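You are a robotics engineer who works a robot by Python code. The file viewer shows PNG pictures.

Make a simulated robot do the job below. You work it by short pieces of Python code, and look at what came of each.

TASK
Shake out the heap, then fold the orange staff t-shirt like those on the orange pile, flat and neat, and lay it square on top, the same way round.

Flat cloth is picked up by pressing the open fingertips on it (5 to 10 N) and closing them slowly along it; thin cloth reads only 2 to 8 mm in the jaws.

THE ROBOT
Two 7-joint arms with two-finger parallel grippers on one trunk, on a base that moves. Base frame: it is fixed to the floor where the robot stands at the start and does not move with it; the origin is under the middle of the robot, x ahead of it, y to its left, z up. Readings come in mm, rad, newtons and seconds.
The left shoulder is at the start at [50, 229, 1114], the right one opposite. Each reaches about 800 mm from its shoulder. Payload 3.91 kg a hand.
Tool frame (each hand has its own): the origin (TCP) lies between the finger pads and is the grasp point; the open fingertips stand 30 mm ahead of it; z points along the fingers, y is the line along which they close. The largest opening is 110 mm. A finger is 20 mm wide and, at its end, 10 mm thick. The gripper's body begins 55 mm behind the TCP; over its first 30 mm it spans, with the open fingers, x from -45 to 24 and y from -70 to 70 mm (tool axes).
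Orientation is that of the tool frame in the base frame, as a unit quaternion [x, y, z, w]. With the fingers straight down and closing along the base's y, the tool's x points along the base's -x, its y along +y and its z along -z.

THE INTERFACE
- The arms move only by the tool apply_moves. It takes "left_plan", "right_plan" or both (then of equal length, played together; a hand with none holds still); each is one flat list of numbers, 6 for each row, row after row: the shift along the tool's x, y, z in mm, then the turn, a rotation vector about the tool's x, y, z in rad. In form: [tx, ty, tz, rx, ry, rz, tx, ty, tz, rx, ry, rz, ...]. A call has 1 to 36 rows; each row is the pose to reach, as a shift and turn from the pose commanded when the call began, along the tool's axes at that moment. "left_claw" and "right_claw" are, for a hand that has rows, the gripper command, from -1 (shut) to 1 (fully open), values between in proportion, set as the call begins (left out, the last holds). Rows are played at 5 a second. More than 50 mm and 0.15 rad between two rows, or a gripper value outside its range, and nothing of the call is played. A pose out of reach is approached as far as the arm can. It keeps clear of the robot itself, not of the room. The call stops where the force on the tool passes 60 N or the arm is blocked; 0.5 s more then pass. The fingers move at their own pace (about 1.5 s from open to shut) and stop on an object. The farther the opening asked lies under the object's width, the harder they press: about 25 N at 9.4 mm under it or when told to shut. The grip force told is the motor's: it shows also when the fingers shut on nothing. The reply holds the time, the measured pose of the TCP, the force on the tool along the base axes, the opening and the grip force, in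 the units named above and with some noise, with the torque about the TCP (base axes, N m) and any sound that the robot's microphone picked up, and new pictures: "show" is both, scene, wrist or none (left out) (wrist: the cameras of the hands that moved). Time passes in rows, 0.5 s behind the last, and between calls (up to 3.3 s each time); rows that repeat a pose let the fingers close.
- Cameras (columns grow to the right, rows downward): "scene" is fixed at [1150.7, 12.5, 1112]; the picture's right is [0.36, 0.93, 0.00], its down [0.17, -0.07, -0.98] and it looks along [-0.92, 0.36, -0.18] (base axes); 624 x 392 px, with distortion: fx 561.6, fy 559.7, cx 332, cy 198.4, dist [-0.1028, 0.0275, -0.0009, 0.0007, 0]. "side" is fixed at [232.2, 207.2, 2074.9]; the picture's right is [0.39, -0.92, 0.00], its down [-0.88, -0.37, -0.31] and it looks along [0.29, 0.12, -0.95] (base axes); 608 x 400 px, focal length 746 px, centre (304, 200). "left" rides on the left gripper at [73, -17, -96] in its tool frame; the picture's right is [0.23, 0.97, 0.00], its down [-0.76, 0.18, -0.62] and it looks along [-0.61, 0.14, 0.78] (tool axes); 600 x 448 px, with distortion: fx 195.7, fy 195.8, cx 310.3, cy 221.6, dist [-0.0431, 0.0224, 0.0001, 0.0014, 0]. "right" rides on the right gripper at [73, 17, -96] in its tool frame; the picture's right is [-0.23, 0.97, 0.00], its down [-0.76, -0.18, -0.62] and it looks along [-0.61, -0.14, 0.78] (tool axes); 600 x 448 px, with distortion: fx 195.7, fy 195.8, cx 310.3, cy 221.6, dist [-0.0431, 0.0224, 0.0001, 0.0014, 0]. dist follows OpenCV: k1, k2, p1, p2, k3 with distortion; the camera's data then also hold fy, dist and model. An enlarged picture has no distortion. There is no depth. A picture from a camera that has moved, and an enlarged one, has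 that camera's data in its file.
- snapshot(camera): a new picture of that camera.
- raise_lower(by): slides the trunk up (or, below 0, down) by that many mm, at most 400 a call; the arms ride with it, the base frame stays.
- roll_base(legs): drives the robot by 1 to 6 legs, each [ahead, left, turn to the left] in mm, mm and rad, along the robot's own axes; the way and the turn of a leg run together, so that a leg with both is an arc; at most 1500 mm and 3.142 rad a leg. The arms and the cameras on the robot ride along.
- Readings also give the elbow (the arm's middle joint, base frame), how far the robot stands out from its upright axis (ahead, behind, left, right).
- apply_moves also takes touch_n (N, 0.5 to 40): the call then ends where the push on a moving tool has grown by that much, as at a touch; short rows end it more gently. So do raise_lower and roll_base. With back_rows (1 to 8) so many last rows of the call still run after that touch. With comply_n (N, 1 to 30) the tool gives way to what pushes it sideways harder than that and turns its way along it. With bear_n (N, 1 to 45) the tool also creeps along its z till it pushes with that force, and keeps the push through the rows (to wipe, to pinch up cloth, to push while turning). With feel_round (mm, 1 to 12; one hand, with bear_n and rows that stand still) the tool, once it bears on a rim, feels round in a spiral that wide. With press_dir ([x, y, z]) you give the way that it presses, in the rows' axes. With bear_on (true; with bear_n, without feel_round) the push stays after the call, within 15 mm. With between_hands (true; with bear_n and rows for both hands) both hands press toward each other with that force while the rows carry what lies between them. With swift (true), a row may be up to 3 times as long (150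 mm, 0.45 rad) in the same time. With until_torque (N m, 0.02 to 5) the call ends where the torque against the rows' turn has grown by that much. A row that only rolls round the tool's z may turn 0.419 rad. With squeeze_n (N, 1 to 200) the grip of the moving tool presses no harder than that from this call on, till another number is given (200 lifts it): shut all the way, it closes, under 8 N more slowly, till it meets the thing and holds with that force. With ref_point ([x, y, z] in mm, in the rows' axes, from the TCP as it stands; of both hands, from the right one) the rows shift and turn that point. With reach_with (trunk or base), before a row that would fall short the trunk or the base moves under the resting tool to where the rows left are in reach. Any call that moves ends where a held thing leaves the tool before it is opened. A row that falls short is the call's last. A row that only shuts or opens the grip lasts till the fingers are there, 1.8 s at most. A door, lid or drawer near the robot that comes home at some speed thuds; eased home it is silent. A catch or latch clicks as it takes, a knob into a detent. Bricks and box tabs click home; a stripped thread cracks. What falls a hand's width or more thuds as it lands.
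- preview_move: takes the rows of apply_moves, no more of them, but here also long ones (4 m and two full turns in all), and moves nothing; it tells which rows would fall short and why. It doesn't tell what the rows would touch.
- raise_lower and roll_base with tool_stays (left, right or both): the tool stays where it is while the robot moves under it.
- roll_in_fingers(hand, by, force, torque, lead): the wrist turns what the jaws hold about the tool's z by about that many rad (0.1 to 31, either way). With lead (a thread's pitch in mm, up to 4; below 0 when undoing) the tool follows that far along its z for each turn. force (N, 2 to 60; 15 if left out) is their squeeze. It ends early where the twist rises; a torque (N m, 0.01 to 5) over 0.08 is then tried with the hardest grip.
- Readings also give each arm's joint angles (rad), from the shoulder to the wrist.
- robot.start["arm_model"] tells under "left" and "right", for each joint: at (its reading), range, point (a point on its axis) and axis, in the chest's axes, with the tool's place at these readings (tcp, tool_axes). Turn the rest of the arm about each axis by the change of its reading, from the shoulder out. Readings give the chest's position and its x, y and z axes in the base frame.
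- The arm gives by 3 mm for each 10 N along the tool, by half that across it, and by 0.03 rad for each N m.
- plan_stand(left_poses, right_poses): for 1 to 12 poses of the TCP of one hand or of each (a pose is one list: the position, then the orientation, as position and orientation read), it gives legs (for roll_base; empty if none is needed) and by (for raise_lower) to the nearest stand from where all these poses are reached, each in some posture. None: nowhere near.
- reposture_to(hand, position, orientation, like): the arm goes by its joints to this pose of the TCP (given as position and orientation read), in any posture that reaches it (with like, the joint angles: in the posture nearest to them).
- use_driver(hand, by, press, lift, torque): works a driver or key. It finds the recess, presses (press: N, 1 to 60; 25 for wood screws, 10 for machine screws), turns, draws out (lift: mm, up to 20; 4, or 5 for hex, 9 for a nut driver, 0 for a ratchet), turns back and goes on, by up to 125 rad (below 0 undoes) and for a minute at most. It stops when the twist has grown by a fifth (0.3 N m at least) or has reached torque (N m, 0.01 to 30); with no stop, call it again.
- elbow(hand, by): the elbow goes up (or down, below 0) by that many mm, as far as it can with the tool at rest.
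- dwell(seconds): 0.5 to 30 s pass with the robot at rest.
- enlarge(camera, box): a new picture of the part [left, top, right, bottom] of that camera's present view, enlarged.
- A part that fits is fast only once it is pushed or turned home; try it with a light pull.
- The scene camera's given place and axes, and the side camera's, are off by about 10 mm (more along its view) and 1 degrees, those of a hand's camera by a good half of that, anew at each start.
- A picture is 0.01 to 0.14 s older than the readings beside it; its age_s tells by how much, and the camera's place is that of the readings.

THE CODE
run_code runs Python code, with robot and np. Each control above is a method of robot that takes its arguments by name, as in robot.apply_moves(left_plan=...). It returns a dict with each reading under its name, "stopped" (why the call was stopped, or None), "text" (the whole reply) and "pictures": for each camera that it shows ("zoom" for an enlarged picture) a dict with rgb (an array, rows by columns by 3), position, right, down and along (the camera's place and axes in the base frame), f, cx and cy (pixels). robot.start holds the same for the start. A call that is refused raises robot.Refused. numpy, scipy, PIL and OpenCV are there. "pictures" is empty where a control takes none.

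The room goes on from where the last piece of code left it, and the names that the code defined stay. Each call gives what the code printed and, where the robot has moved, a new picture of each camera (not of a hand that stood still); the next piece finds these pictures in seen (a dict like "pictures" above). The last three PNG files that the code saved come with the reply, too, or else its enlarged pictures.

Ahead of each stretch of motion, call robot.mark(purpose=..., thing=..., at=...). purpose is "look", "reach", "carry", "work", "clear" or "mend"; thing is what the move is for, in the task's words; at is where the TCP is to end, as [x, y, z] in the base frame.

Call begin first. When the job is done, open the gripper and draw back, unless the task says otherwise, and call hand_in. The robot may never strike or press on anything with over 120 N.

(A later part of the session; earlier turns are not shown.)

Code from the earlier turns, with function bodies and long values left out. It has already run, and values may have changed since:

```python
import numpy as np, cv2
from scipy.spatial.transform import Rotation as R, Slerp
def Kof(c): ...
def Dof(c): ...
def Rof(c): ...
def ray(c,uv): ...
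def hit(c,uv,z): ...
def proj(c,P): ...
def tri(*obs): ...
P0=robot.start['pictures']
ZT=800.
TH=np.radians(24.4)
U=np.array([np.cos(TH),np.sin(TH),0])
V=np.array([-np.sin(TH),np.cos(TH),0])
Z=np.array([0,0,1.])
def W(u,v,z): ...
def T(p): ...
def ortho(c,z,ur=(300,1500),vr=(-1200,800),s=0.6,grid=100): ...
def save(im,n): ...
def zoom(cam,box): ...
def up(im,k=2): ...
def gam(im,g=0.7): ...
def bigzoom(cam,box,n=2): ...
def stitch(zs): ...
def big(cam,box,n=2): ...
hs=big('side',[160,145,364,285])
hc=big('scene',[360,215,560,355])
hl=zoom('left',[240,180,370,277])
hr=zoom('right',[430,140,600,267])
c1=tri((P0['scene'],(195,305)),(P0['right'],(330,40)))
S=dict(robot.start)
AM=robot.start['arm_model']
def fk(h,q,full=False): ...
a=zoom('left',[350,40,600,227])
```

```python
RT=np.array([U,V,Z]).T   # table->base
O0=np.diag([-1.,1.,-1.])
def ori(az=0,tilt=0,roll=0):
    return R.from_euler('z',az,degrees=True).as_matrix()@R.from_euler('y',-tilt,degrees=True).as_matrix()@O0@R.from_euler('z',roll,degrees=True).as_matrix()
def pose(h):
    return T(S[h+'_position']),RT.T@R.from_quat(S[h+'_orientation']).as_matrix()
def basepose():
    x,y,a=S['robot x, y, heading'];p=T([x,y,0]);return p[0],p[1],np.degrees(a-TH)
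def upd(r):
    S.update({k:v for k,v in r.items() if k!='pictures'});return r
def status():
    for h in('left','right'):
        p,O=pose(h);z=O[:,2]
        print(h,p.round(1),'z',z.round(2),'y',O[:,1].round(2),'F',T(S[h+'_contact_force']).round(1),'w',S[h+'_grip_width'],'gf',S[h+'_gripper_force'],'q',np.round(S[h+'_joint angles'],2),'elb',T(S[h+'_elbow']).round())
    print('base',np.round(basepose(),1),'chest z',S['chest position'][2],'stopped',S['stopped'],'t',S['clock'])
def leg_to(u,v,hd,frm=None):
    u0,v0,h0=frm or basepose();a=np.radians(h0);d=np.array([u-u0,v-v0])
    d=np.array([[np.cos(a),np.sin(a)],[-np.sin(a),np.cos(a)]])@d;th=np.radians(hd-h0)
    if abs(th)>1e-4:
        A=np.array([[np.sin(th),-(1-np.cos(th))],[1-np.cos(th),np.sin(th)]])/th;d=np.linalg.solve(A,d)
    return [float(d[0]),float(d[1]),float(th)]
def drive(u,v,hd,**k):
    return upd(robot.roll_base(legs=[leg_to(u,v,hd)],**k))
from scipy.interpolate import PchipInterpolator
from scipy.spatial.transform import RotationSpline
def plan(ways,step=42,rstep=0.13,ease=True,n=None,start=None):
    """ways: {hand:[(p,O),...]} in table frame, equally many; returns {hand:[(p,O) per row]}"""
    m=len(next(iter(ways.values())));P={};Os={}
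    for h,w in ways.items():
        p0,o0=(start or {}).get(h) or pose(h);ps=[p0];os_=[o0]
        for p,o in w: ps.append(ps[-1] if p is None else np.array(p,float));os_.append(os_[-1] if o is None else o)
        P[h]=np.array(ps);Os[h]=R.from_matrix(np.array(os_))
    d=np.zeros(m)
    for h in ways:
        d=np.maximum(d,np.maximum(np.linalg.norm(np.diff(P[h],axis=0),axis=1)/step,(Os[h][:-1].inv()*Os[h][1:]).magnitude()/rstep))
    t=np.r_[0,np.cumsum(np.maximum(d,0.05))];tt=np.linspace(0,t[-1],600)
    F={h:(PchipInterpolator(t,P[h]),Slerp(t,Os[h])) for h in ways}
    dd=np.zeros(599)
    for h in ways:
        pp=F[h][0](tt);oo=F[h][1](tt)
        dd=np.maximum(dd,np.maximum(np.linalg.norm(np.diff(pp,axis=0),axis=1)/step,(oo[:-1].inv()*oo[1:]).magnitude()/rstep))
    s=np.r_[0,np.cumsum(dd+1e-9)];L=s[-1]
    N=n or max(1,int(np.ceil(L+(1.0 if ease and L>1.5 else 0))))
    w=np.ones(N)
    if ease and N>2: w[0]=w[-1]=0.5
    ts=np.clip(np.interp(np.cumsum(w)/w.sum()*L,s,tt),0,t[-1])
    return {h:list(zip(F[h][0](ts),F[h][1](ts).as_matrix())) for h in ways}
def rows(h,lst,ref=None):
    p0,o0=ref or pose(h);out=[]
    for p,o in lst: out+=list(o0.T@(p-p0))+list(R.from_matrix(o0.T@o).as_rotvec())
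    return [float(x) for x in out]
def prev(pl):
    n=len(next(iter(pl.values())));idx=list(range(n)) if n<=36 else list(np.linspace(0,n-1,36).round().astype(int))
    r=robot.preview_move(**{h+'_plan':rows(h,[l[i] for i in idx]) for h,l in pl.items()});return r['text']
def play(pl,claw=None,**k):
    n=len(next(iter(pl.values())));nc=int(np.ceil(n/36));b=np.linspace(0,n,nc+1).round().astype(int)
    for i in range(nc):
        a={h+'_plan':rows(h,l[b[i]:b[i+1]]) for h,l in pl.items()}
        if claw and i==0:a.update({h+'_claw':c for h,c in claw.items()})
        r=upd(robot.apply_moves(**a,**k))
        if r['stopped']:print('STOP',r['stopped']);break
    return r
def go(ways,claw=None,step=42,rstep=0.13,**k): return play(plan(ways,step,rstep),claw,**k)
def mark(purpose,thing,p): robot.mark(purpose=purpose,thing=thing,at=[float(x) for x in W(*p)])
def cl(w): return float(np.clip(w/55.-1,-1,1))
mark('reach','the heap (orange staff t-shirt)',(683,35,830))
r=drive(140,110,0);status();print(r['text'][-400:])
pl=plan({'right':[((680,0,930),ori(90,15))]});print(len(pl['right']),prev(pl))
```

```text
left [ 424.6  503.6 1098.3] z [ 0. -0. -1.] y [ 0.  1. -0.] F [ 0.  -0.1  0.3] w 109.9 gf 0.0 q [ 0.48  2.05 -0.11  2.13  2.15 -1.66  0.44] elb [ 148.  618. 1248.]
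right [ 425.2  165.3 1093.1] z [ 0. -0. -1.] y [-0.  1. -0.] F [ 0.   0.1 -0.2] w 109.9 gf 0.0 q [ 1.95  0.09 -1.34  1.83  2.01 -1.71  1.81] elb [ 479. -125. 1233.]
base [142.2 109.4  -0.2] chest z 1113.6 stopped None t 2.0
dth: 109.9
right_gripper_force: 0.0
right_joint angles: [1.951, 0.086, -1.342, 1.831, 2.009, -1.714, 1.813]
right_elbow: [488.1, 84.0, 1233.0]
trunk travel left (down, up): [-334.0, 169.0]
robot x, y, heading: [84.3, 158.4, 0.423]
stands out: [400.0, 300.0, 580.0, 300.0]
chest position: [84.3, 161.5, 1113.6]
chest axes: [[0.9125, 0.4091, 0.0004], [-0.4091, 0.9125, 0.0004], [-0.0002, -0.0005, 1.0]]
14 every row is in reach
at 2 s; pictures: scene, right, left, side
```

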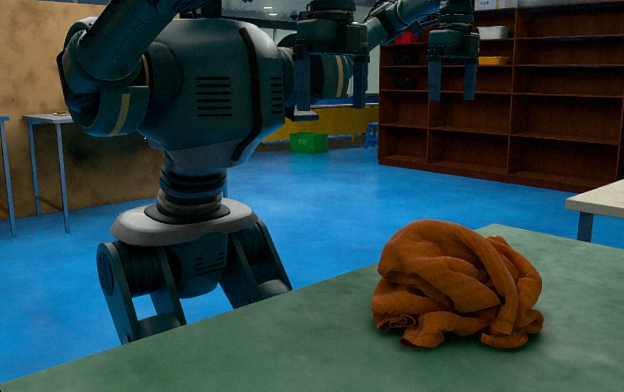

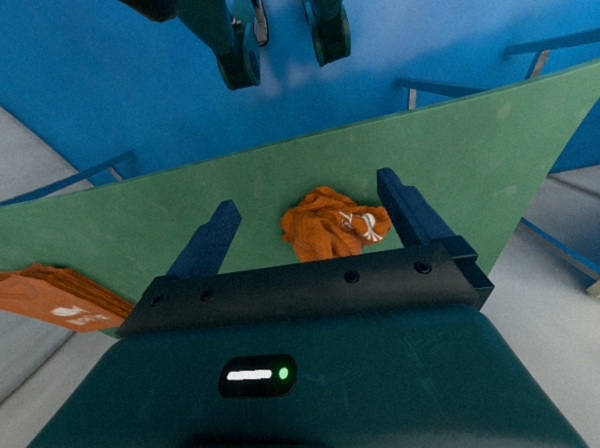

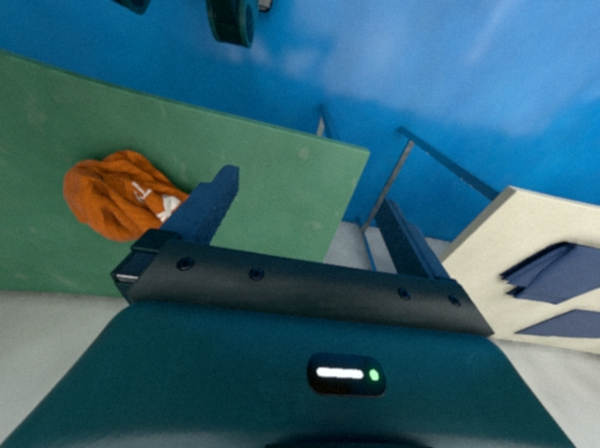

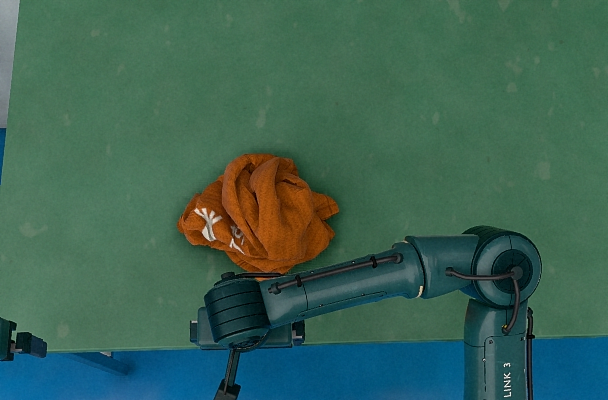

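```python
P1=dict(seen)
zp1=zoom('right',[0,245,140,350])
hr1=zoom('right',[270,175,400,272]);hl1=zoom('left',[55,140,195,245])
r=go({'right':[((600,50,1030),ori(45,8)),((680,5,925),ori(90,15))]},claw={'right':cl(80)});status()
hr2=zoom('right',[200,100,440,280]);save(gam(hr2['rgb'],0.8),'a.png')
save(np.hstack([zp1['rgb'],ortho(zp1,ZT+58,ur=(540,988),vr=(-1100,-500),s=1.0,grid=50)]),'b.png')
```

```text
left [ 425.3  504.2 1097.9] z [ 0. -0. -1.] y [ 0.  1. -0.] F [ 0.  -0.2 -0.1] w 109.9 gf 0.3 q [ 0.48  2.05 -0.11  2.13  2.15 -1.66  0.44] elb [ 148.  618. 1248.]
right [680.2   5.6 923.9] z [-0.    0.26 -0.97] y [-1. -0.  0.] F [-0.  -0.1  0.1] w 79.9 gf 0.0 q [ 1.44  0.52 -1.38  1.4   1.61 -1.48 -0.72] elb [ 469. -256. 1080.]
base [142.6 109.7  -0. ] chest z 1113.1 stopped None t 5.1
Traceback (most recent call last):
  File "code8", line 7, in <module>
    save(np.hstack([zp1['rgb'],ortho(zp1,ZT+58,ur=(540,988),vr=(-1100,-500),s=1.0,grid=50)]),'b.png')
         ~~~~~~~~~^^^^^^^^^^^^^^^^^^^^^^^^^^^^^^^^^^^^^^^^^^^^^^^^^^^^^^^^^^^^^^^^^^^^^^^^^^
ValueError: all the input array dimensions except for the concatenation axis must match exactly, but along dimension 0, the array at index 0 has size 447 and the array at index 1 has size 448
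at 5 s; pictures: scene, right, side, a.png
```

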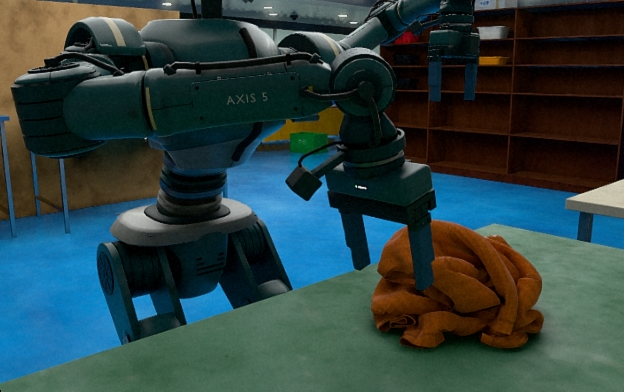

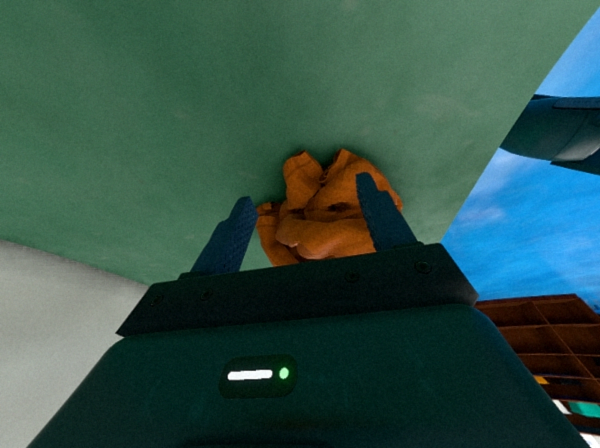

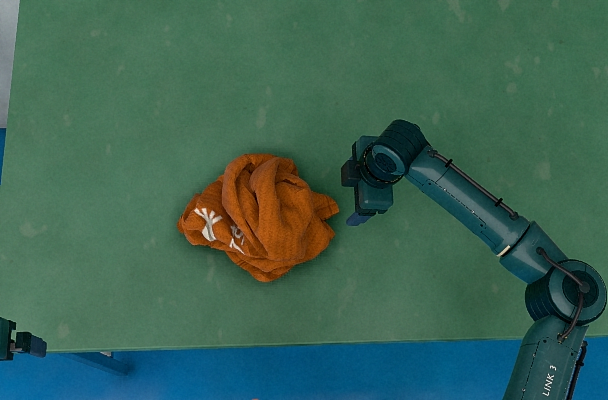

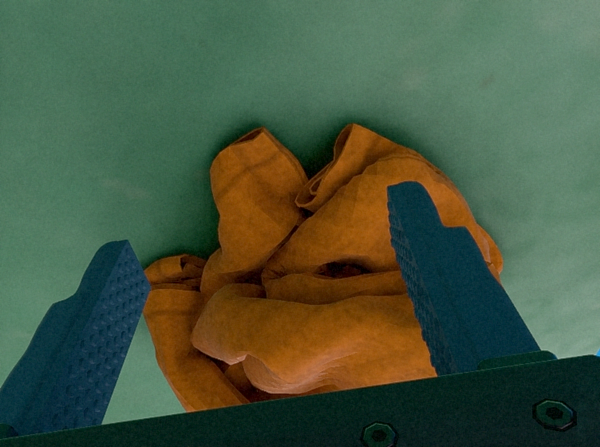

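```python
def hcat(*ims):
    H=max(i.shape[0] for i in ims);return np.hstack([np.pad(i,((0,H-i.shape[0]),(0,0),(0,0))) for i in ims])
def tips(h):
    p,O=pose(h);w=S[h+'_grip_width']
    return np.array([RT@(p+O@np.array([0,s*(w/2+5),30])) for s in(-1,1)])
def dots(c,P,col=(0,255,255),im=None):
    im=(c['rgb'] if im is None else im).copy()
    for q in np.atleast_2d(proj(c,P)): cv2.drawMarker(im,(int(round(q[0])),int(round(q[1]))),col,cv2.MARKER_CROSS,14,1)
    return im
P2=dict(seen)
zs=zoom('side',[320,160,424,240]);zc=zoom('scene',[330,220,470,310]);za=zoom('right',[260,130,370,212])
tp=tips('right')
save(hcat(dots(zs,tp),gam(dots(zc,tp),0.6)),'a.png')
save(hcat(gam(za['rgb']),gam(dots(hr2,tp))),'b.png')
save(hcat(zp1['rgb'],ortho(zp1,ZT+58,ur=(540,988),vr=(-1100,-500),s=1.0,grid=50)),'c.png')
c1=tri((hs,(1033,385)),(hr2,(262,127)));print('corner A',T(c1[0]).round(),c1[1])
c1=tri((hc,(260,683)),(hr2,(262,127)));print('corner A',T(c1[0]).round(),c1[1])
```

```text
corner A [682.  21. 825.] [1.1, 1.1]
corner A [685.  21. 832.] [4.6, 4.6]
at 5 s; pictures: a.png, b.png, c.png
```

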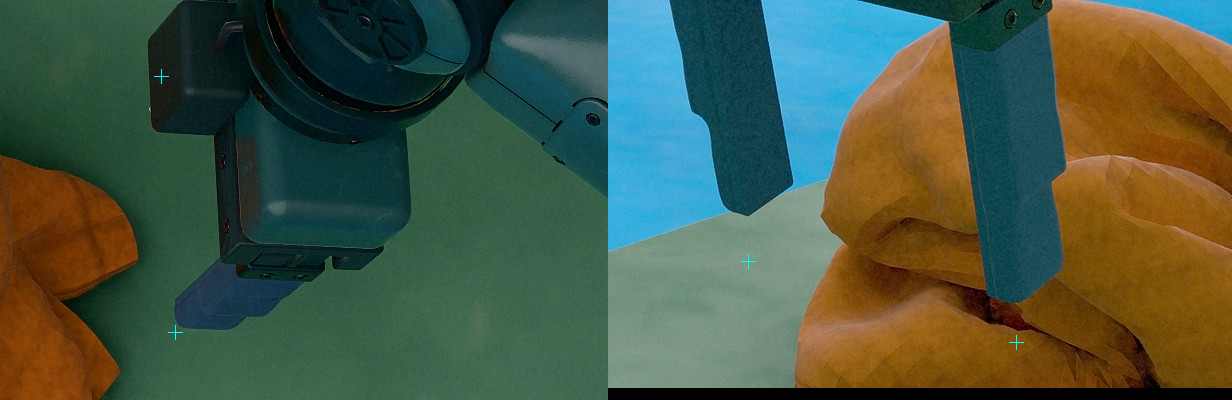

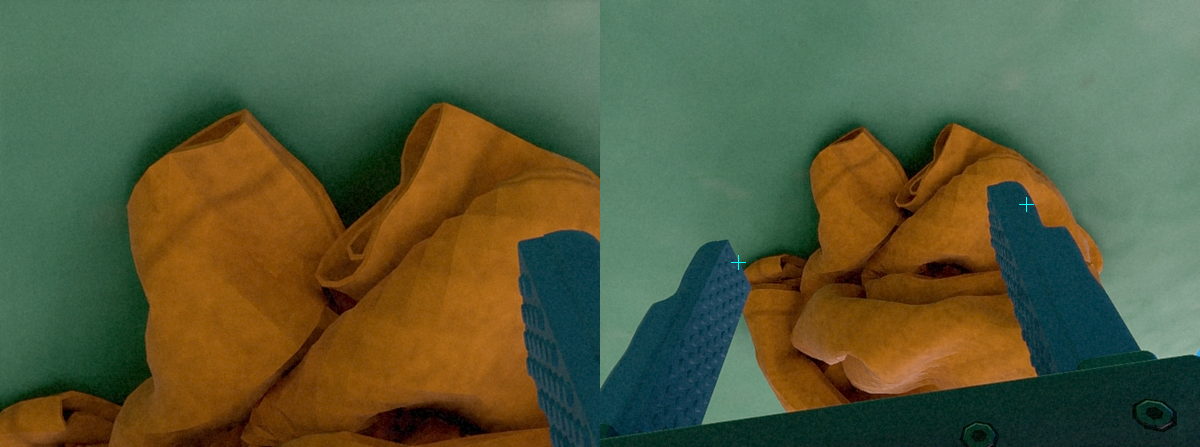

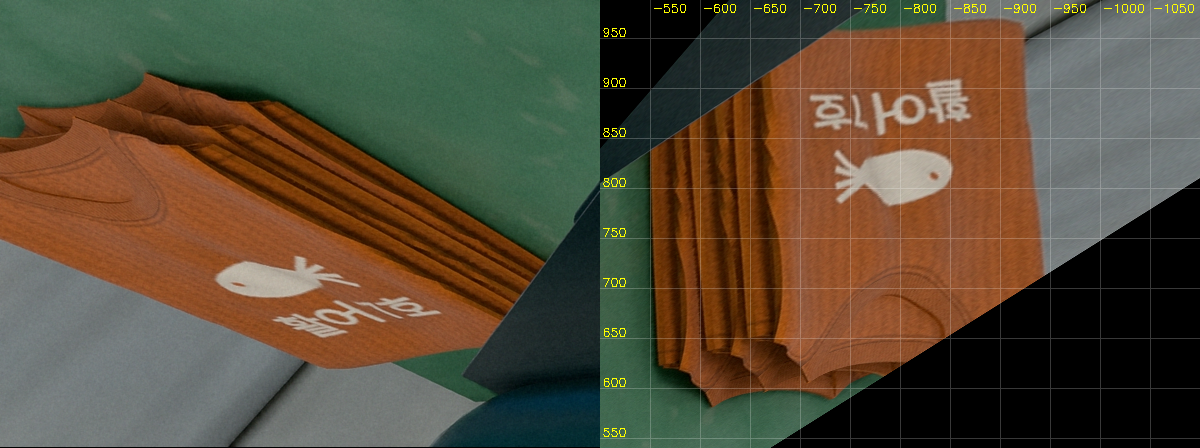

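```python
status()
mark('reach','a corner of the t-shirt in the heap',(703,30,830))
r=go({'right':[((703,29,852),ori(90,15))]},claw={'right':cl(66)})
r=play(plan({'right':[((703,29,815),None)]},step=10,ease=False),touch_n=4);status()
za=zoom('right',[200,100,440,280]);zc=zoom('scene',[350,270,490,360])
save(hcat(gam(za['rgb']),gam(zc['rgb'],0.6)),'a.png')
```

```text
left [ 425.3  504.2 1097.9] z [ 0. -0. -1.] y [ 0.  1. -0.] F [ 0.  -0.2 -0.1] w 109.9 gf 0.3 q [ 0.48  2.05 -0.11  2.13  2.15 -1.66  0.44] elb [ 148.  618. 1248.]
right [680.2   5.6 923.9] z [-0.    0.26 -0.97] y [-1. -0.  0.] F [-0.  -0.1  0.1] w 79.9 gf 0.0 q [ 1.44  0.52 -1.38  1.4   1.61 -1.48 -0.72] elb [ 469. -256. 1080.]
base [142.6 109.7  -0. ] chest z 1113.1 stopped None t 5.1
STOP stopped in row 3 (right hand): the force on the tool changed by as much as was asked; the commanded pose now lies on the row's line, as far along as the tool got
left [ 425.   504.1 1097.9] z [ 0. -0. -1.] y [ 0.  1. -0.] F [ 0.  -0.2  0. ] w 109.9 gf 0.0 q [ 0.48  2.05 -0.12  2.13  2.15 -1.66  0.44] elb [ 148.  618. 1249.]
right [702.9  29.5 834.1] z [ 0.    0.25 -0.97] y [-1.  0. -0.] F [-0.5  0.   1. ] w 65.9 gf 0.0 q [ 1.31  0.39 -1.45  1.19  1.52 -1.32 -0.81] elb [ 478. -217. 1042.]
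base [142.6 109.7  -0. ] chest z 1114.3 stopped stopped in row 3 (right hand): the force on the tool changed by as much as was asked; the commanded pose now lies on the row's line, as far along as the tool got t 7.9
at 8 s; pictures: scene, right, side, a.png
```

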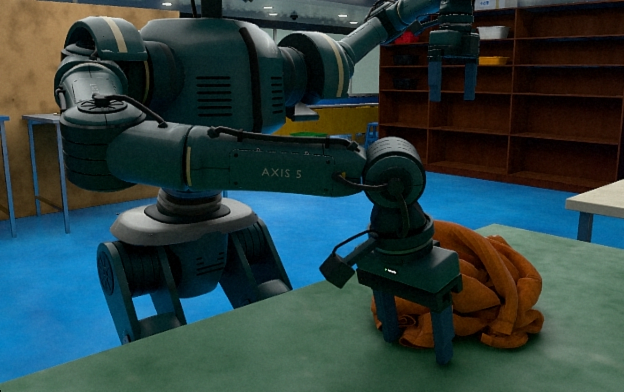

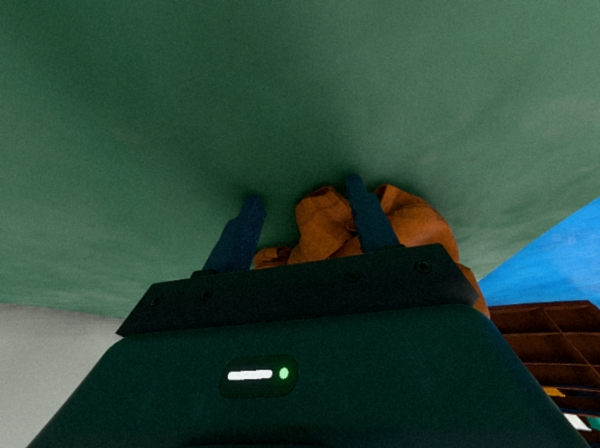

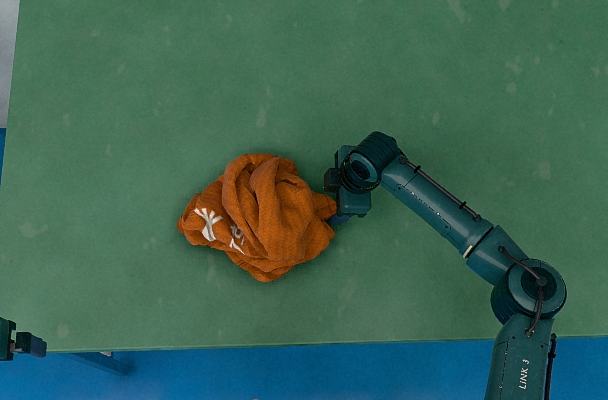

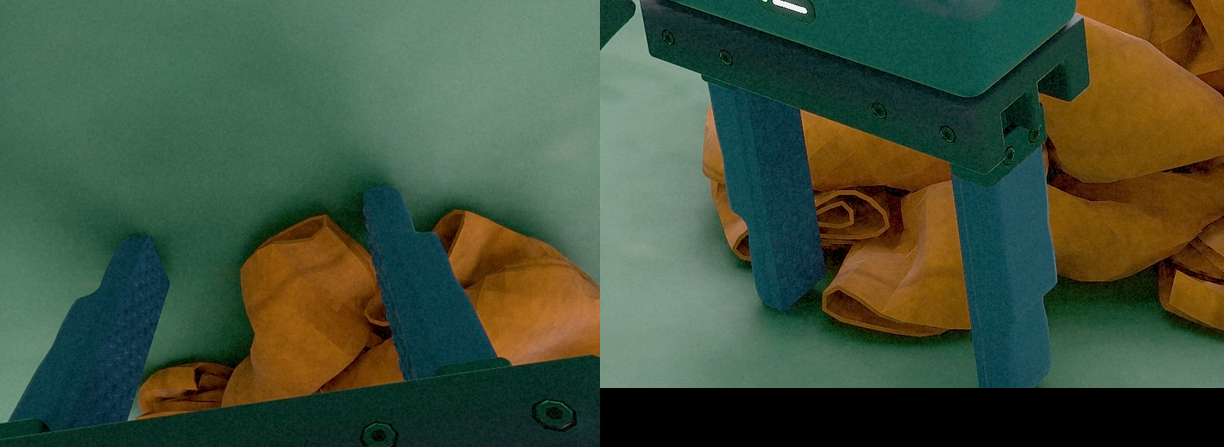

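```python
ZT=802.
p,O=pose('right')
r=play({'right':[(p+np.array([-2,6,1]),O)]*6},claw={'right':-1});status()
mark('work','shake out the heap',(620,60,1480))
pl=plan({'right':[((690,40,1000),ori(90,25)),((640,60,1300),ori(75,70)),((620,60,1480),ori(65,90))]});print(len(pl['right']),prev(pl))
za=zoom('right',[200,100,440,280]);save(gam(za['rgb']),'a.png')
```

```text
left [ 425.2  504.2 1097.9] z [ 0. -0. -1.] y [ 0.  1. -0.] F [ 0.2 -0.4  0.2] w 109.9 gf 0.0 q [ 0.48  2.05 -0.12  2.13  2.15 -1.66  0.44] elb [ 148.  618. 1249.]
right [700.9  34.6 835.3] z [ 0.    0.25 -0.97] y [-1.  0. -0.] F [-0.2  0.1  0.1] w 4.3 gf 25.1 q [ 1.31  0.38 -1.45  1.2   1.52 -1.33 -0.79] elb [ 479. -215. 1042.]
base [142.6 109.7  -0. ] chest z 1114.3 stopped None t 9.2
17 every row is in reach
at 9 s; pictures: scene, right, side, a.png
```

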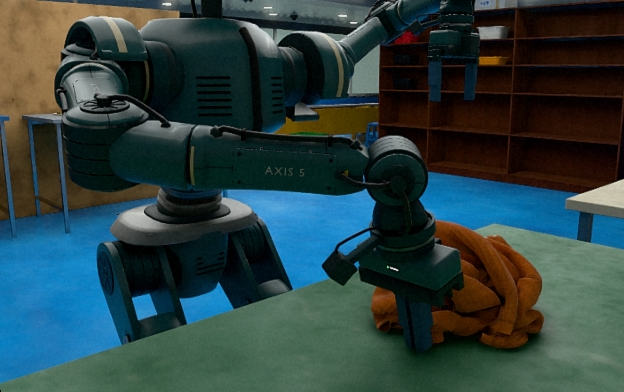

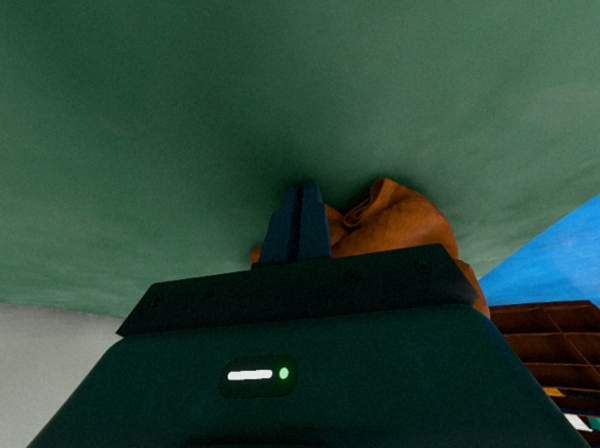

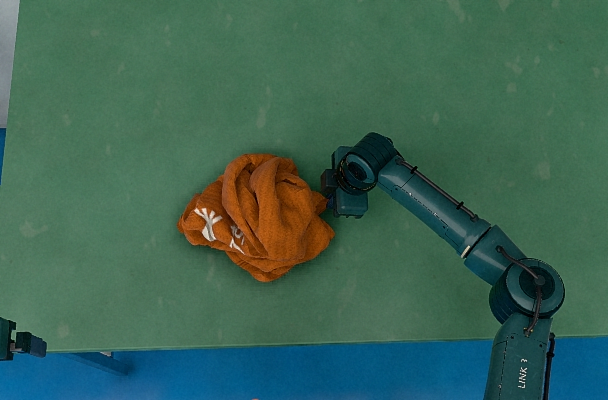

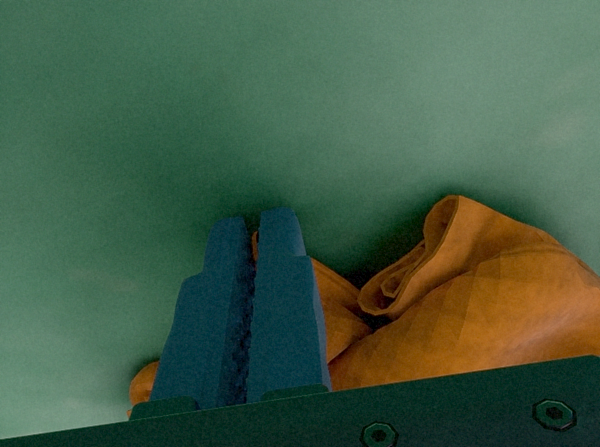

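```python
pl=plan({'right':[((690,40,1000),ori(90,20)),((650,60,1280),ori(80,50)),((620,70,1480),ori(70,70))],
         'left':[((470,490,1085),ori(-15,20)),((540,460,1040),ori(-45,60)),((570,420,1000),ori(-65,85))]});print(len(pl['right']),prev(pl))
r=play(pl);status()
r=upd(robot.raise_lower(by=160));status()
```

```text
17 left hand would fall short: row 16, 17 (row 16: joint 3, 5 at its end (1 is at the shoulder); short by 5.0 mm and 0.035 rad; another posture of the arm reaches the last pose; with reach_with the robot looks for a place from which the rows are in reach)
left [ 565.4  427.8 1007.7] z [ 0.47 -0.87 -0.16] y [ 0.88  0.48 -0.01] F [-0.7 -0.8 -0.4] w 109.9 gf 0.0 q [ 2.32  1.71 -2.48  1.92  2.88 -0.81 -1.57] elb [ 184.  650. 1078.]
right [ 623.8   67.9 1459.9] z [ 0.3   0.88 -0.37] y [-0.95  0.32 -0.  ] F [-0.1  0.  -1.5] w 4.3 gf 25.4 q [ 2.12  0.33 -0.86  0.95  1.96 -1.42 -0.22] elb [ 441. -204. 1278.]
base [142.5 109.6  -0. ] chest z 1111.4 stopped None t 13.5
left [ 565.3  427.6 1167.4] z [ 0.47 -0.87 -0.17] y [ 0.88  0.48 -0.01] F [-0.8 -0.7 -0.4] w 109.9 gf 0.1 q [ 2.39  1.73 -2.54  1.92  2.86 -0.81 -1.56] elb [ 183.  649. 1235.]
right [ 624.2   67.8 1619.3] z [ 0.3   0.88 -0.38] y [-0.95  0.33 -0.  ] F [-0.   0.1 -1.5] w 4.3 gf 24.7 q [ 2.12  0.34 -0.88  0.96  1.98 -1.42 -0.22] elb [ 440. -206. 1439.]
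base [142.6 109.7  -0. ] chest z 1273.9 stopped None t 16.5
at 17 s; pictures: scene, right, left, side
```

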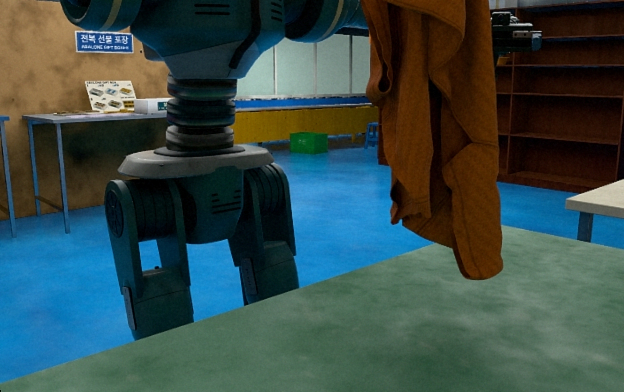

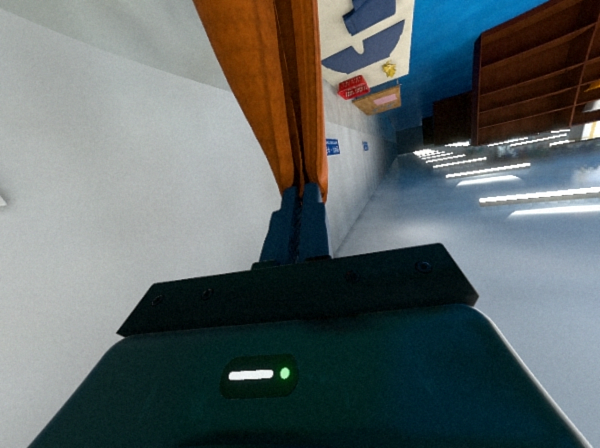

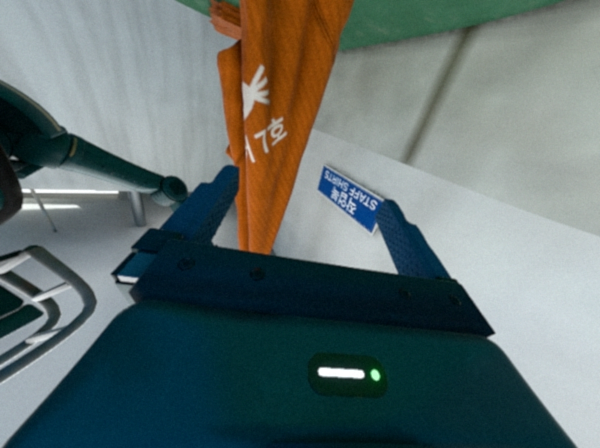

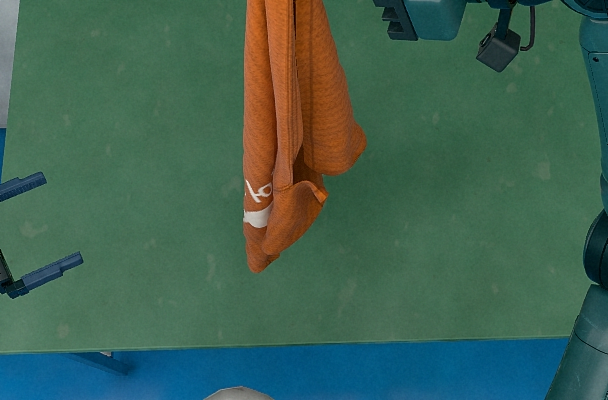

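```python
print(r['text'][:300])
P3=dict(seen)
zc=big('scene',[300,0,600,290],2);save(gam(zc['rgb'],0.55),'a.png')
zs=big('side',[200,0,420,280],2);save(gam(zs['rgb'],0.8),'b.png')
zl=big('left',[160,0,400,260],2);save(gam(zl['rgb'][::-1,::-1].copy(),0.8),'c.png')
print(zc['rgb'].shape,zs['rgb'].shape,zl['rgb'].shape)
```

```text
clock: 16.5
left_position: [338.2, 622.9, 1167.4]
left_orientation: [0.241, 0.724, -0.209, 0.611]
left_contact_force: [-0.4, -1.0, -0.4]
left_wrist_torque: [-0.03, -0.04, 0.09]
left_grip_width: 109.9
left_gripper_force: 0.1
left_joint angles: [2.391, 1.728, -2.545, 1.915, 2.855, -0.812, -1.559]
left
(784, 1033, 3) (800, 922, 3) (888, 1010, 3)
at 18 s; pictures: a.png, b.png, c.png
```

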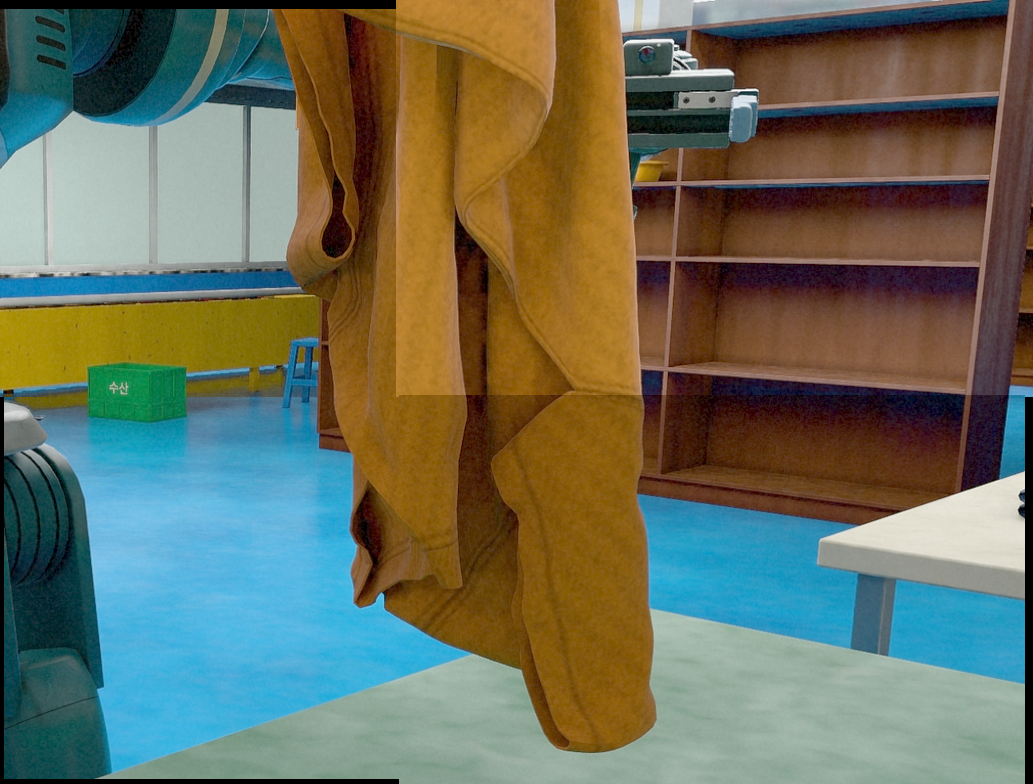

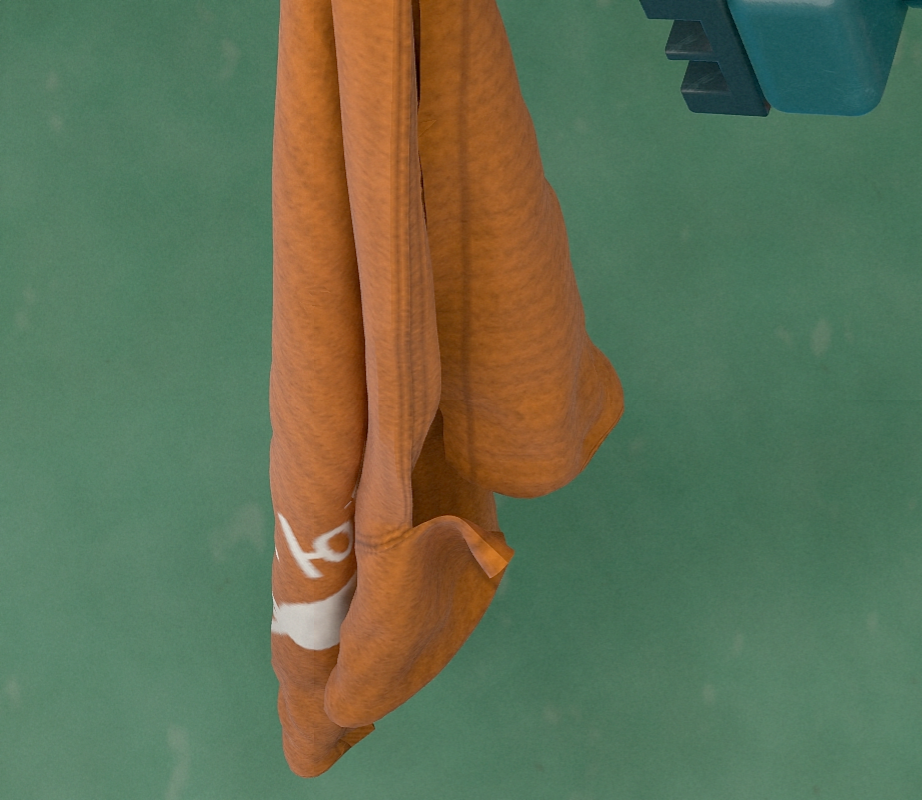

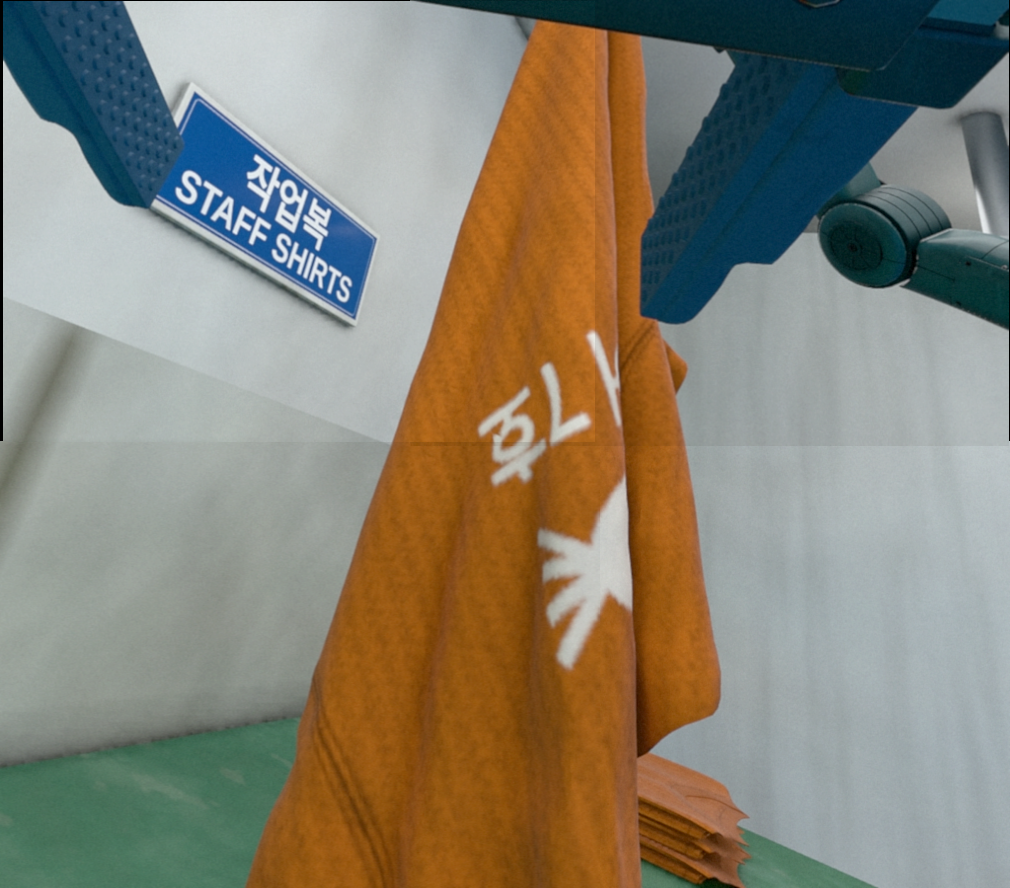

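```python
zc3,zs3,zl3=zc,zs,zl
tl=tips('left')
a=zoom('side',[0,160,122,280]);b=zoom('scene',[470,0,574,66]);c=zoom('scene',[345,0,485,88]);d=zoom('side',[280,100,384,220])
save(hcat(dots(a,tl),gam(dots(b,tl),0.6)),'a.png')
save(hcat(gam(c['rgb'],0.55),gam(d['rgb'],0.7)),'b.png')
for n,p,q in [('bulge',(620,400),(550,95)),('sleeve corner',(495,575),(335,255)),('near sleeve low',(345,725),(300,280))]:
    c1=tri((zs3,p),(zc3,q));print(n,T(c1[0]).round(),c1[1])
c1=tri((zs3,(385,540)),(zl3,(655,335)));print('armpit',T(c1[0]).round(),c1[1])
for z in(1150,1200,1250): print(z,T(hit(zs3,[(445,465),(530,497),(590,450),(622,400)],z)).round().tolist())
```

```text
bulge [ 716.   18. 1163.] [41.0, 41.0]
sleeve corner [ 615.   64. 1115.] [8.4, 8.4]
near sleeve low [ 543.  134. 1104.] [3.0, 3.0]
armpit [ 689.  136. 1065.] [48.1, 48.1]
1150 [[652.0, 82.0, 1150.0], [635.0, 43.0, 1150.0], [657.0, 14.0, 1150.0], [682.0, -2.0, 1150.0]]
1200 [[632.0, 82.0, 1200.0], [616.0, 46.0, 1200.0], [638.0, 18.0, 1200.0], [661.0, 3.0, 1200.0]]
1250 [[613.0, 83.0, 1250.0], [598.0, 48.0, 1250.0], [618.0, 23.0, 1250.0], [640.0, 8.0, 1250.0]]
at 18 s; pictures: a.png, b.png
```

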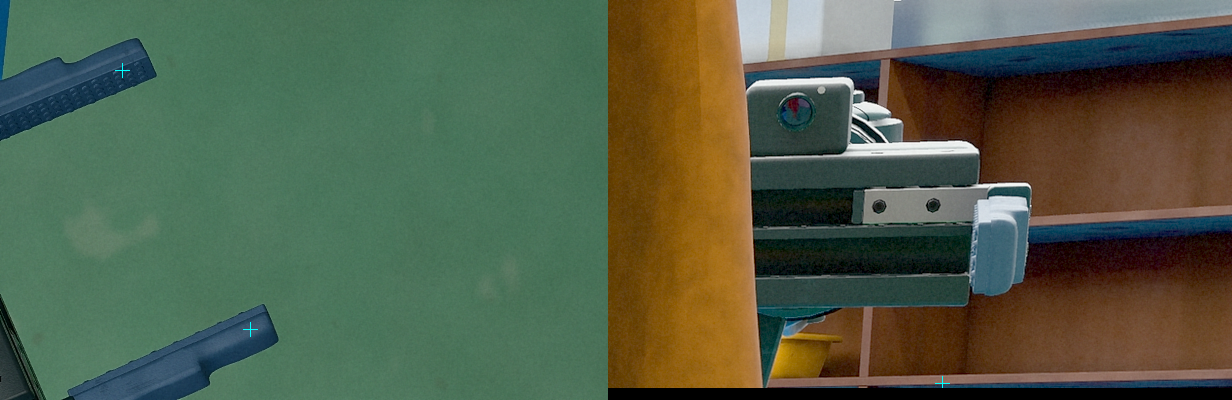

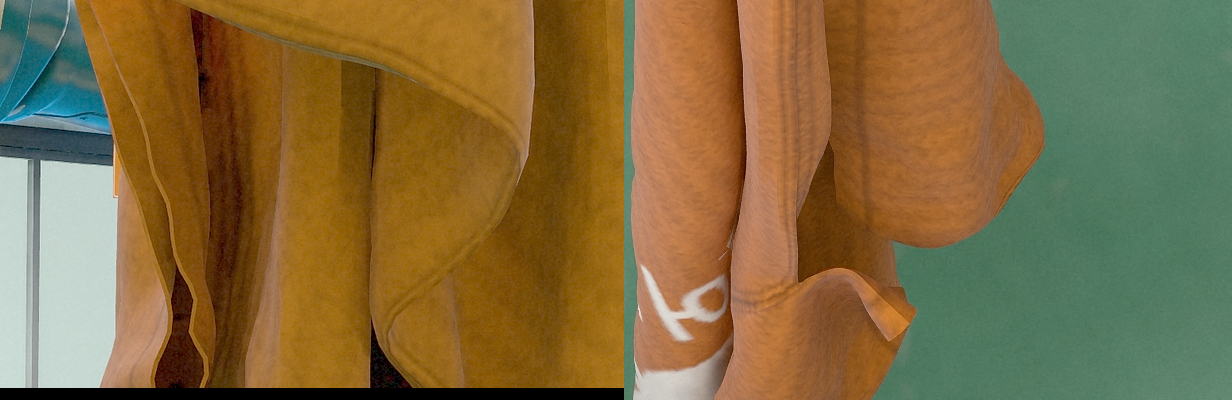

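```python
from scipy.optimize import least_squares
RAW={k:dict(P0[k]) for k in('scene','side')}
def zcam(cam,box,shape):
    # geometry of an enlarged picture with that box (same as before, the cameras are fixed)
    return zoom(cam,box)
def tipsat(p,O,w): return np.array([RT@(np.array(p)+O@np.array([0,s*(w/2+5),30])) for s in(-1,1)])
t2=tp; t3=tipsat((702.9,29.5,834.1),ori(90,14.6),65.9)
zA=zoom('scene',[330,220,470,310]);zB=zoom('scene',[350,270,490,360]);zD=zoom('side',[320,160,424,240])
OBS={'scene':[(zA,t2[1],(149,200)),(zA,t2[0],(414,287)),(zB,t3[1],(190,292)),(b,tl[1],(385,248))],
     'side':[(zD,t2[1],(188,317)),(a,tl[1],(148,57)),(a,tl[0],(272,322))]}
for k in OBS: print(k,[proj(c,P).round().tolist() for c,P,uv in OBS[k]])
CAL={'scene':np.zeros(6),'side':np.zeros(6)}
def adj(c,x):
    Q=R.from_rotvec(x[3:]).as_matrix();d=dict(c);d['position']=np.array(c['position'])+x[:3]
    for k in('right','down','along'): d[k]=Q@np.array(c[k])
    return d
def calib(k):
    def f(x):
        e=[]
        for c,P,uv in OBS[k]:
            cc=adj(c,x);d=ray(cc,uv)[0];v=P-cc['position'];e+=list((v-d*(v@d))/3.)
        return np.r_[e,x[:3]/10,x[3:]/0.017]
    s=least_squares(f,np.zeros(6));CAL[k]=s.x;print(k,s.x[:3].round(1),np.degrees(s.x[3:]).round(2),(s.fun[:-6]*3).round(1))
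calib('scene');calib('side')
def fx(c,k): return adj(c,CAL[k])
c1=tri((fx(P0['side'],'side'),(0,353)),(fx(P0['scene'],'scene'),(440,240)))
print('edge side',T(hit(fx(P0['side'],'side'),[(0,353),(607,335),(0,190),(19,0)],ZT)).round().tolist())
print('edge scene',T(hit(fx(P0['scene'],'scene'),[(0,385),(380,263),(494,224),(623,249)],ZT)).round().tolist())
print('edge right',T(hit(P1['right'],[(0,205),(200,159),(400,111),(599,62)],ZT)).round().tolist())
print('edge left',T(hit(P1['left'],[(0,53),(200,110),(369,150),(345,213)],ZT)).round().tolist())
for n,p,q in [('sleeve corner',(495,575),(335,255)),('near sleeve low',(345,725),(300,280)),('bulge',(605,440),(500,60))]:
    c1=tri((fx(zs3,'side'),p),(fx(zc3,'scene'),q));print(n,T(c1[0]).round(),c1[1])
e=zoom('scene',[90,130,330,350]);save(gam(e['rgb'],0.6),'a.png');zleg=e
```

```text
scene [[140.0, 261.0], [408.0, 342.0], [185.0, 349.0], [334.0, 383.0]]
side [[175.0, 332.0], [122.0, 70.0], [250.0, 329.0]]
scene [-13.2  12.8  -2. ] [-0.97 -1.59  0.64] [-0.6 -0.6  0.9  0.1  1.4  1.5  0.4  1.4  0.6 -1.1 -1.  -3.2]
side [-3.1  2.7  6.4] [0.01 0.24 0.09] [ 0.3 -1.6 -0.  -1.9  0.9  0.1  1.4  0.9  0.5]
edge side [[452.0, 608.0, 802.0], [452.0, -421.0, 802.0], [743.0, 637.0, 802.0], [1139.0, 638.0, 802.0]]
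edge scene [[444.0, -335.0, 802.0], [470.0, 245.0, 802.0], [482.0, 607.0, 802.0], [747.0, 608.0, 802.0]]
edge right [[444.0, -585.0, 802.0], [444.0, -72.0, 802.0], [445.0, 322.0, 802.0], [452.0, 599.0, 802.0]]
edge left [[452.0, 39.0, 802.0], [453.0, 307.0, 802.0], [453.0, 629.0, 802.0], [611.0, 634.0, 802.0]]
sleeve corner [ 616.   67. 1092.] [4.3, 4.3]
near sleeve low [ 541.  138. 1078.] [1.6, 1.6]
bulge [ 688.   30. 1158.] [35.2, 35.2]
at 18 s; pictures: a.png
```

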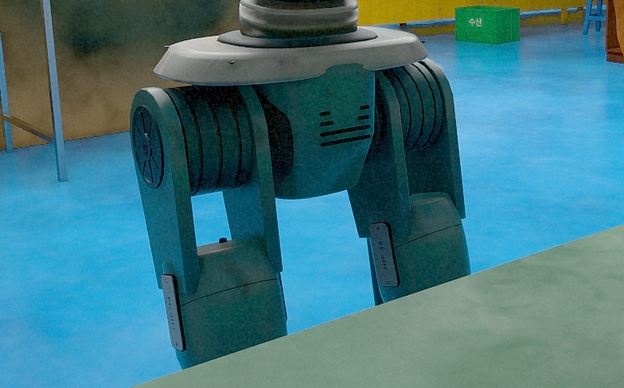

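```python
UE=450.;VE=633.
def calib2():
    k='scene'
    def f(x):
        e=[]
        for c,P,uv in OBS[k]:
            cc=adj(c,x);d=ray(cc,uv)[0];v=P-cc['position'];e+=list((v-d*(v@d))/3.)
        cc=adj(P0['scene'],x)
        h=T(hit(cc,[(0,385),(380,263),(494,224),(623,249)],ZT))
        e+=[(h[0,0]-UE)/5,(h[1,0]-UE)/8,(h[2,0]-UE)/10,(h[2,1]-VE)/10,(h[3,1]-VE)/10]
        return np.r_[e,x[:3]/10,x[3:]/0.017]
    s=least_squares(f,np.zeros(6));CAL[k]=s.x;print(k,s.x[:3].round(1),np.degrees(s.x[3:]).round(2),(s.fun[:-6]).round(1))
calib2()
def dens(c,n=200):
    c=np.array(c,float);t=np.r_[0,np.cumsum(np.linalg.norm(np.diff(c,axis=0),axis=1))];return PchipInterpolator(t,c)(np.linspace(0,t[-1],n))
cs=fx(zs3,'side');cc=fx(zc3,'scene')
sc=dens([(300,-15),(330,0),(400,28),(460,45),(510,70),(545,95),(540,140),(470,200)],80)
for p in[(443,440),(470,480),(500,494),(530,497),(570,475),(600,440),(622,400)]:
    res=[tri((cs,p),(cc,q)) for q in sc];i=np.argmin([x[1][0] for x in res]);print(p,sc[i].round(),T(res[i][0]).round(),res[i][1])
# IK
LIM=np.array(AM['left']['range'])
def chest(base=None,cz=None):
    u,v,hd=base or basepose();return np.array([u,v,cz or S['chest position'][2]]),R.from_euler('z',hd,degrees=True).as_matrix()
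def ik(h,p,O,q0,base=None,cz=None,qref=None,w=0.02):
    c,Rc=chest(base,cz);pt=Rc.T@(np.array(p,float)-c);Ot=Rc.T@O;qref=np.array(q0 if qref is None else qref)
    q=np.clip(np.array(q0,float),LIM[:,0]+.02,LIM[:,1]-.02)
    def f(q):
        pp,OO=fk(h,q);return np.r_[(pp-pt)/100,R.from_matrix(Ot.T@OO).as_rotvec()*2,w*(q-qref)]
    s=least_squares(f,q,bounds=(LIM[:,0]+.01,LIM[:,1]-.01),max_nfev=60)
    return s.x,np.linalg.norm(s.fun[:3])*100,np.linalg.norm(s.fun[3:6])/2
def elb(h,q,base=None,cz=None):
    c,Rc=chest(base,cz);return c+Rc@fk(h,q,True)[2][3]
QN=[np.array([0.8,0.5,-0.8,1.5,1.6,-1.2,0]),np.array([0.8,0.5,-0.8,1.5,-1.0,1.0,0]),np.array([0.5,0.4,-0.4,1.5,0,0.5,0]),np.array([0.5,0.4,-0.4,1.5,0,-0.5,0])]
def ikall(h,p,O,**k):
    for q0 in QN:
        q,e,a=ik(h,p,O,q0,**k);print('  ',h,q.round(2),round(e,1),round(a,3),elb(h,q,k.get('base'),k.get('cz')).round())
print('left from below');ikall('left',(620,130,1130),ori(-20,130,0));ikall('left',(620,130,1130),ori(-20,130,180))
print('right');ikall('right',(650,-20,1540),ori(-20,70));ikall('right',(650,-100,1540),ori(-40,70))
```

```text
scene [-13.   17.3 -12.8] [-0.64 -0.77  0.99] [-0.2 -0.3  0.2  0.   0.4  0.6  0.3  0.4 -0.3 -0.   0.2 -2.1 -0.3  1.
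  1.1  0.3 -0.5]
(443, 440) [414.  32.] [ 646.   89. 1186.] [0.2, 0.2]
(470, 480) [356.  11.] [ 623.   77. 1196.] [0.1, 0.1]
(500, 494) [323.  -3.] [ 615.   65. 1202.] [0.3, 0.3]
(530, 497) [300. -15.] [ 612.   52. 1205.] [0.8, 0.8]
(570, 475) [300. -15.] [ 625.   35. 1202.] [2.6, 2.6]
(600, 440) [300. -15.] [ 640.   20. 1198.] [0.8, 0.8]
(622, 400) [318.  -6.] [ 661.    8. 1191.] [0.0, 0.0]
left from below
   left [ 0.18  0.18 -0.72  1.74  0.79  0.63 -0.71] 0.0 0.0 [262. 380. 974.]
   left [-0.05 -0.24 -0.3   1.74 -0.39  0.52  0.18] 0.0 0.0 [196. 260. 973.]
   left [ 0.01 -0.07 -0.45  1.74  0.08  0.5  -0.18] 0.0 0.0 [214. 307. 966.]
   left [ 0.01 -0.08 -0.44  1.74  0.06  0.5  -0.17] 0.0 0.0 [213. 306. 966.]
   left [-0.09 -0.37 -0.2   1.74  2.45 -0.6   0.41] 0.0 0.0 [187. 223. 985.]
   left [ 0.27  0.26 -0.85  1.74 -2.15 -0.73 -0.84] 0.0 0.0 [286. 405. 985.]
   left [ 0.38  0.34 -1.    1.74 -1.97 -0.85 -0.93] 0.0 0.0 [ 313.  427. 1001.]
   left [ 0.52  0.41 -1.18  1.74 -1.81 -1.   -0.99] 0.0 0.0 [ 344.  446. 1025.]
right
   right [ 2.07  0.32 -1.08  1.53  0.7  -2.    1.05] 0.0 0.0 [ 451. -199. 1427.]
   right [ 2.07  0.32 -1.08  1.53  0.7  -2.    1.05] 0.1 0.001 [ 451. -199. 1427.]
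   right [ 1.62 -0.39 -0.1   1.53 -0.7  -2.    0.1 ] 0.1 0.0 [4.770e+02 1.000e+00 1.307e+03]
   right [ 1.62 -0.39 -0.1   1.53 -0.7  -2.    0.1 ] 0.1 0.0 [4.770e+02 1.000e+00 1.307e+03]
   right [ 2.33  0.43 -1.51  1.47  0.91 -2.    1.27] 0.0 0.0 [ 401. -232. 1474.]
   right [ 2.33  0.43 -1.51  1.47  0.91 -2.    1.27] 0.1 0.001 [ 401. -232. 1474.]
   right [ 1.62 -0.28 -0.12  1.47 -0.92 -1.99  0.13] 0.0 0.0 [ 488.  -32. 1309.]
   right [ 1.62 -0.27 -0.12  1.47 -0.91 -2.    0.13] 0.0 0.0 [ 489.  -34. 1309.]
at 18 s; pictures: none, as the robot has not moved
```

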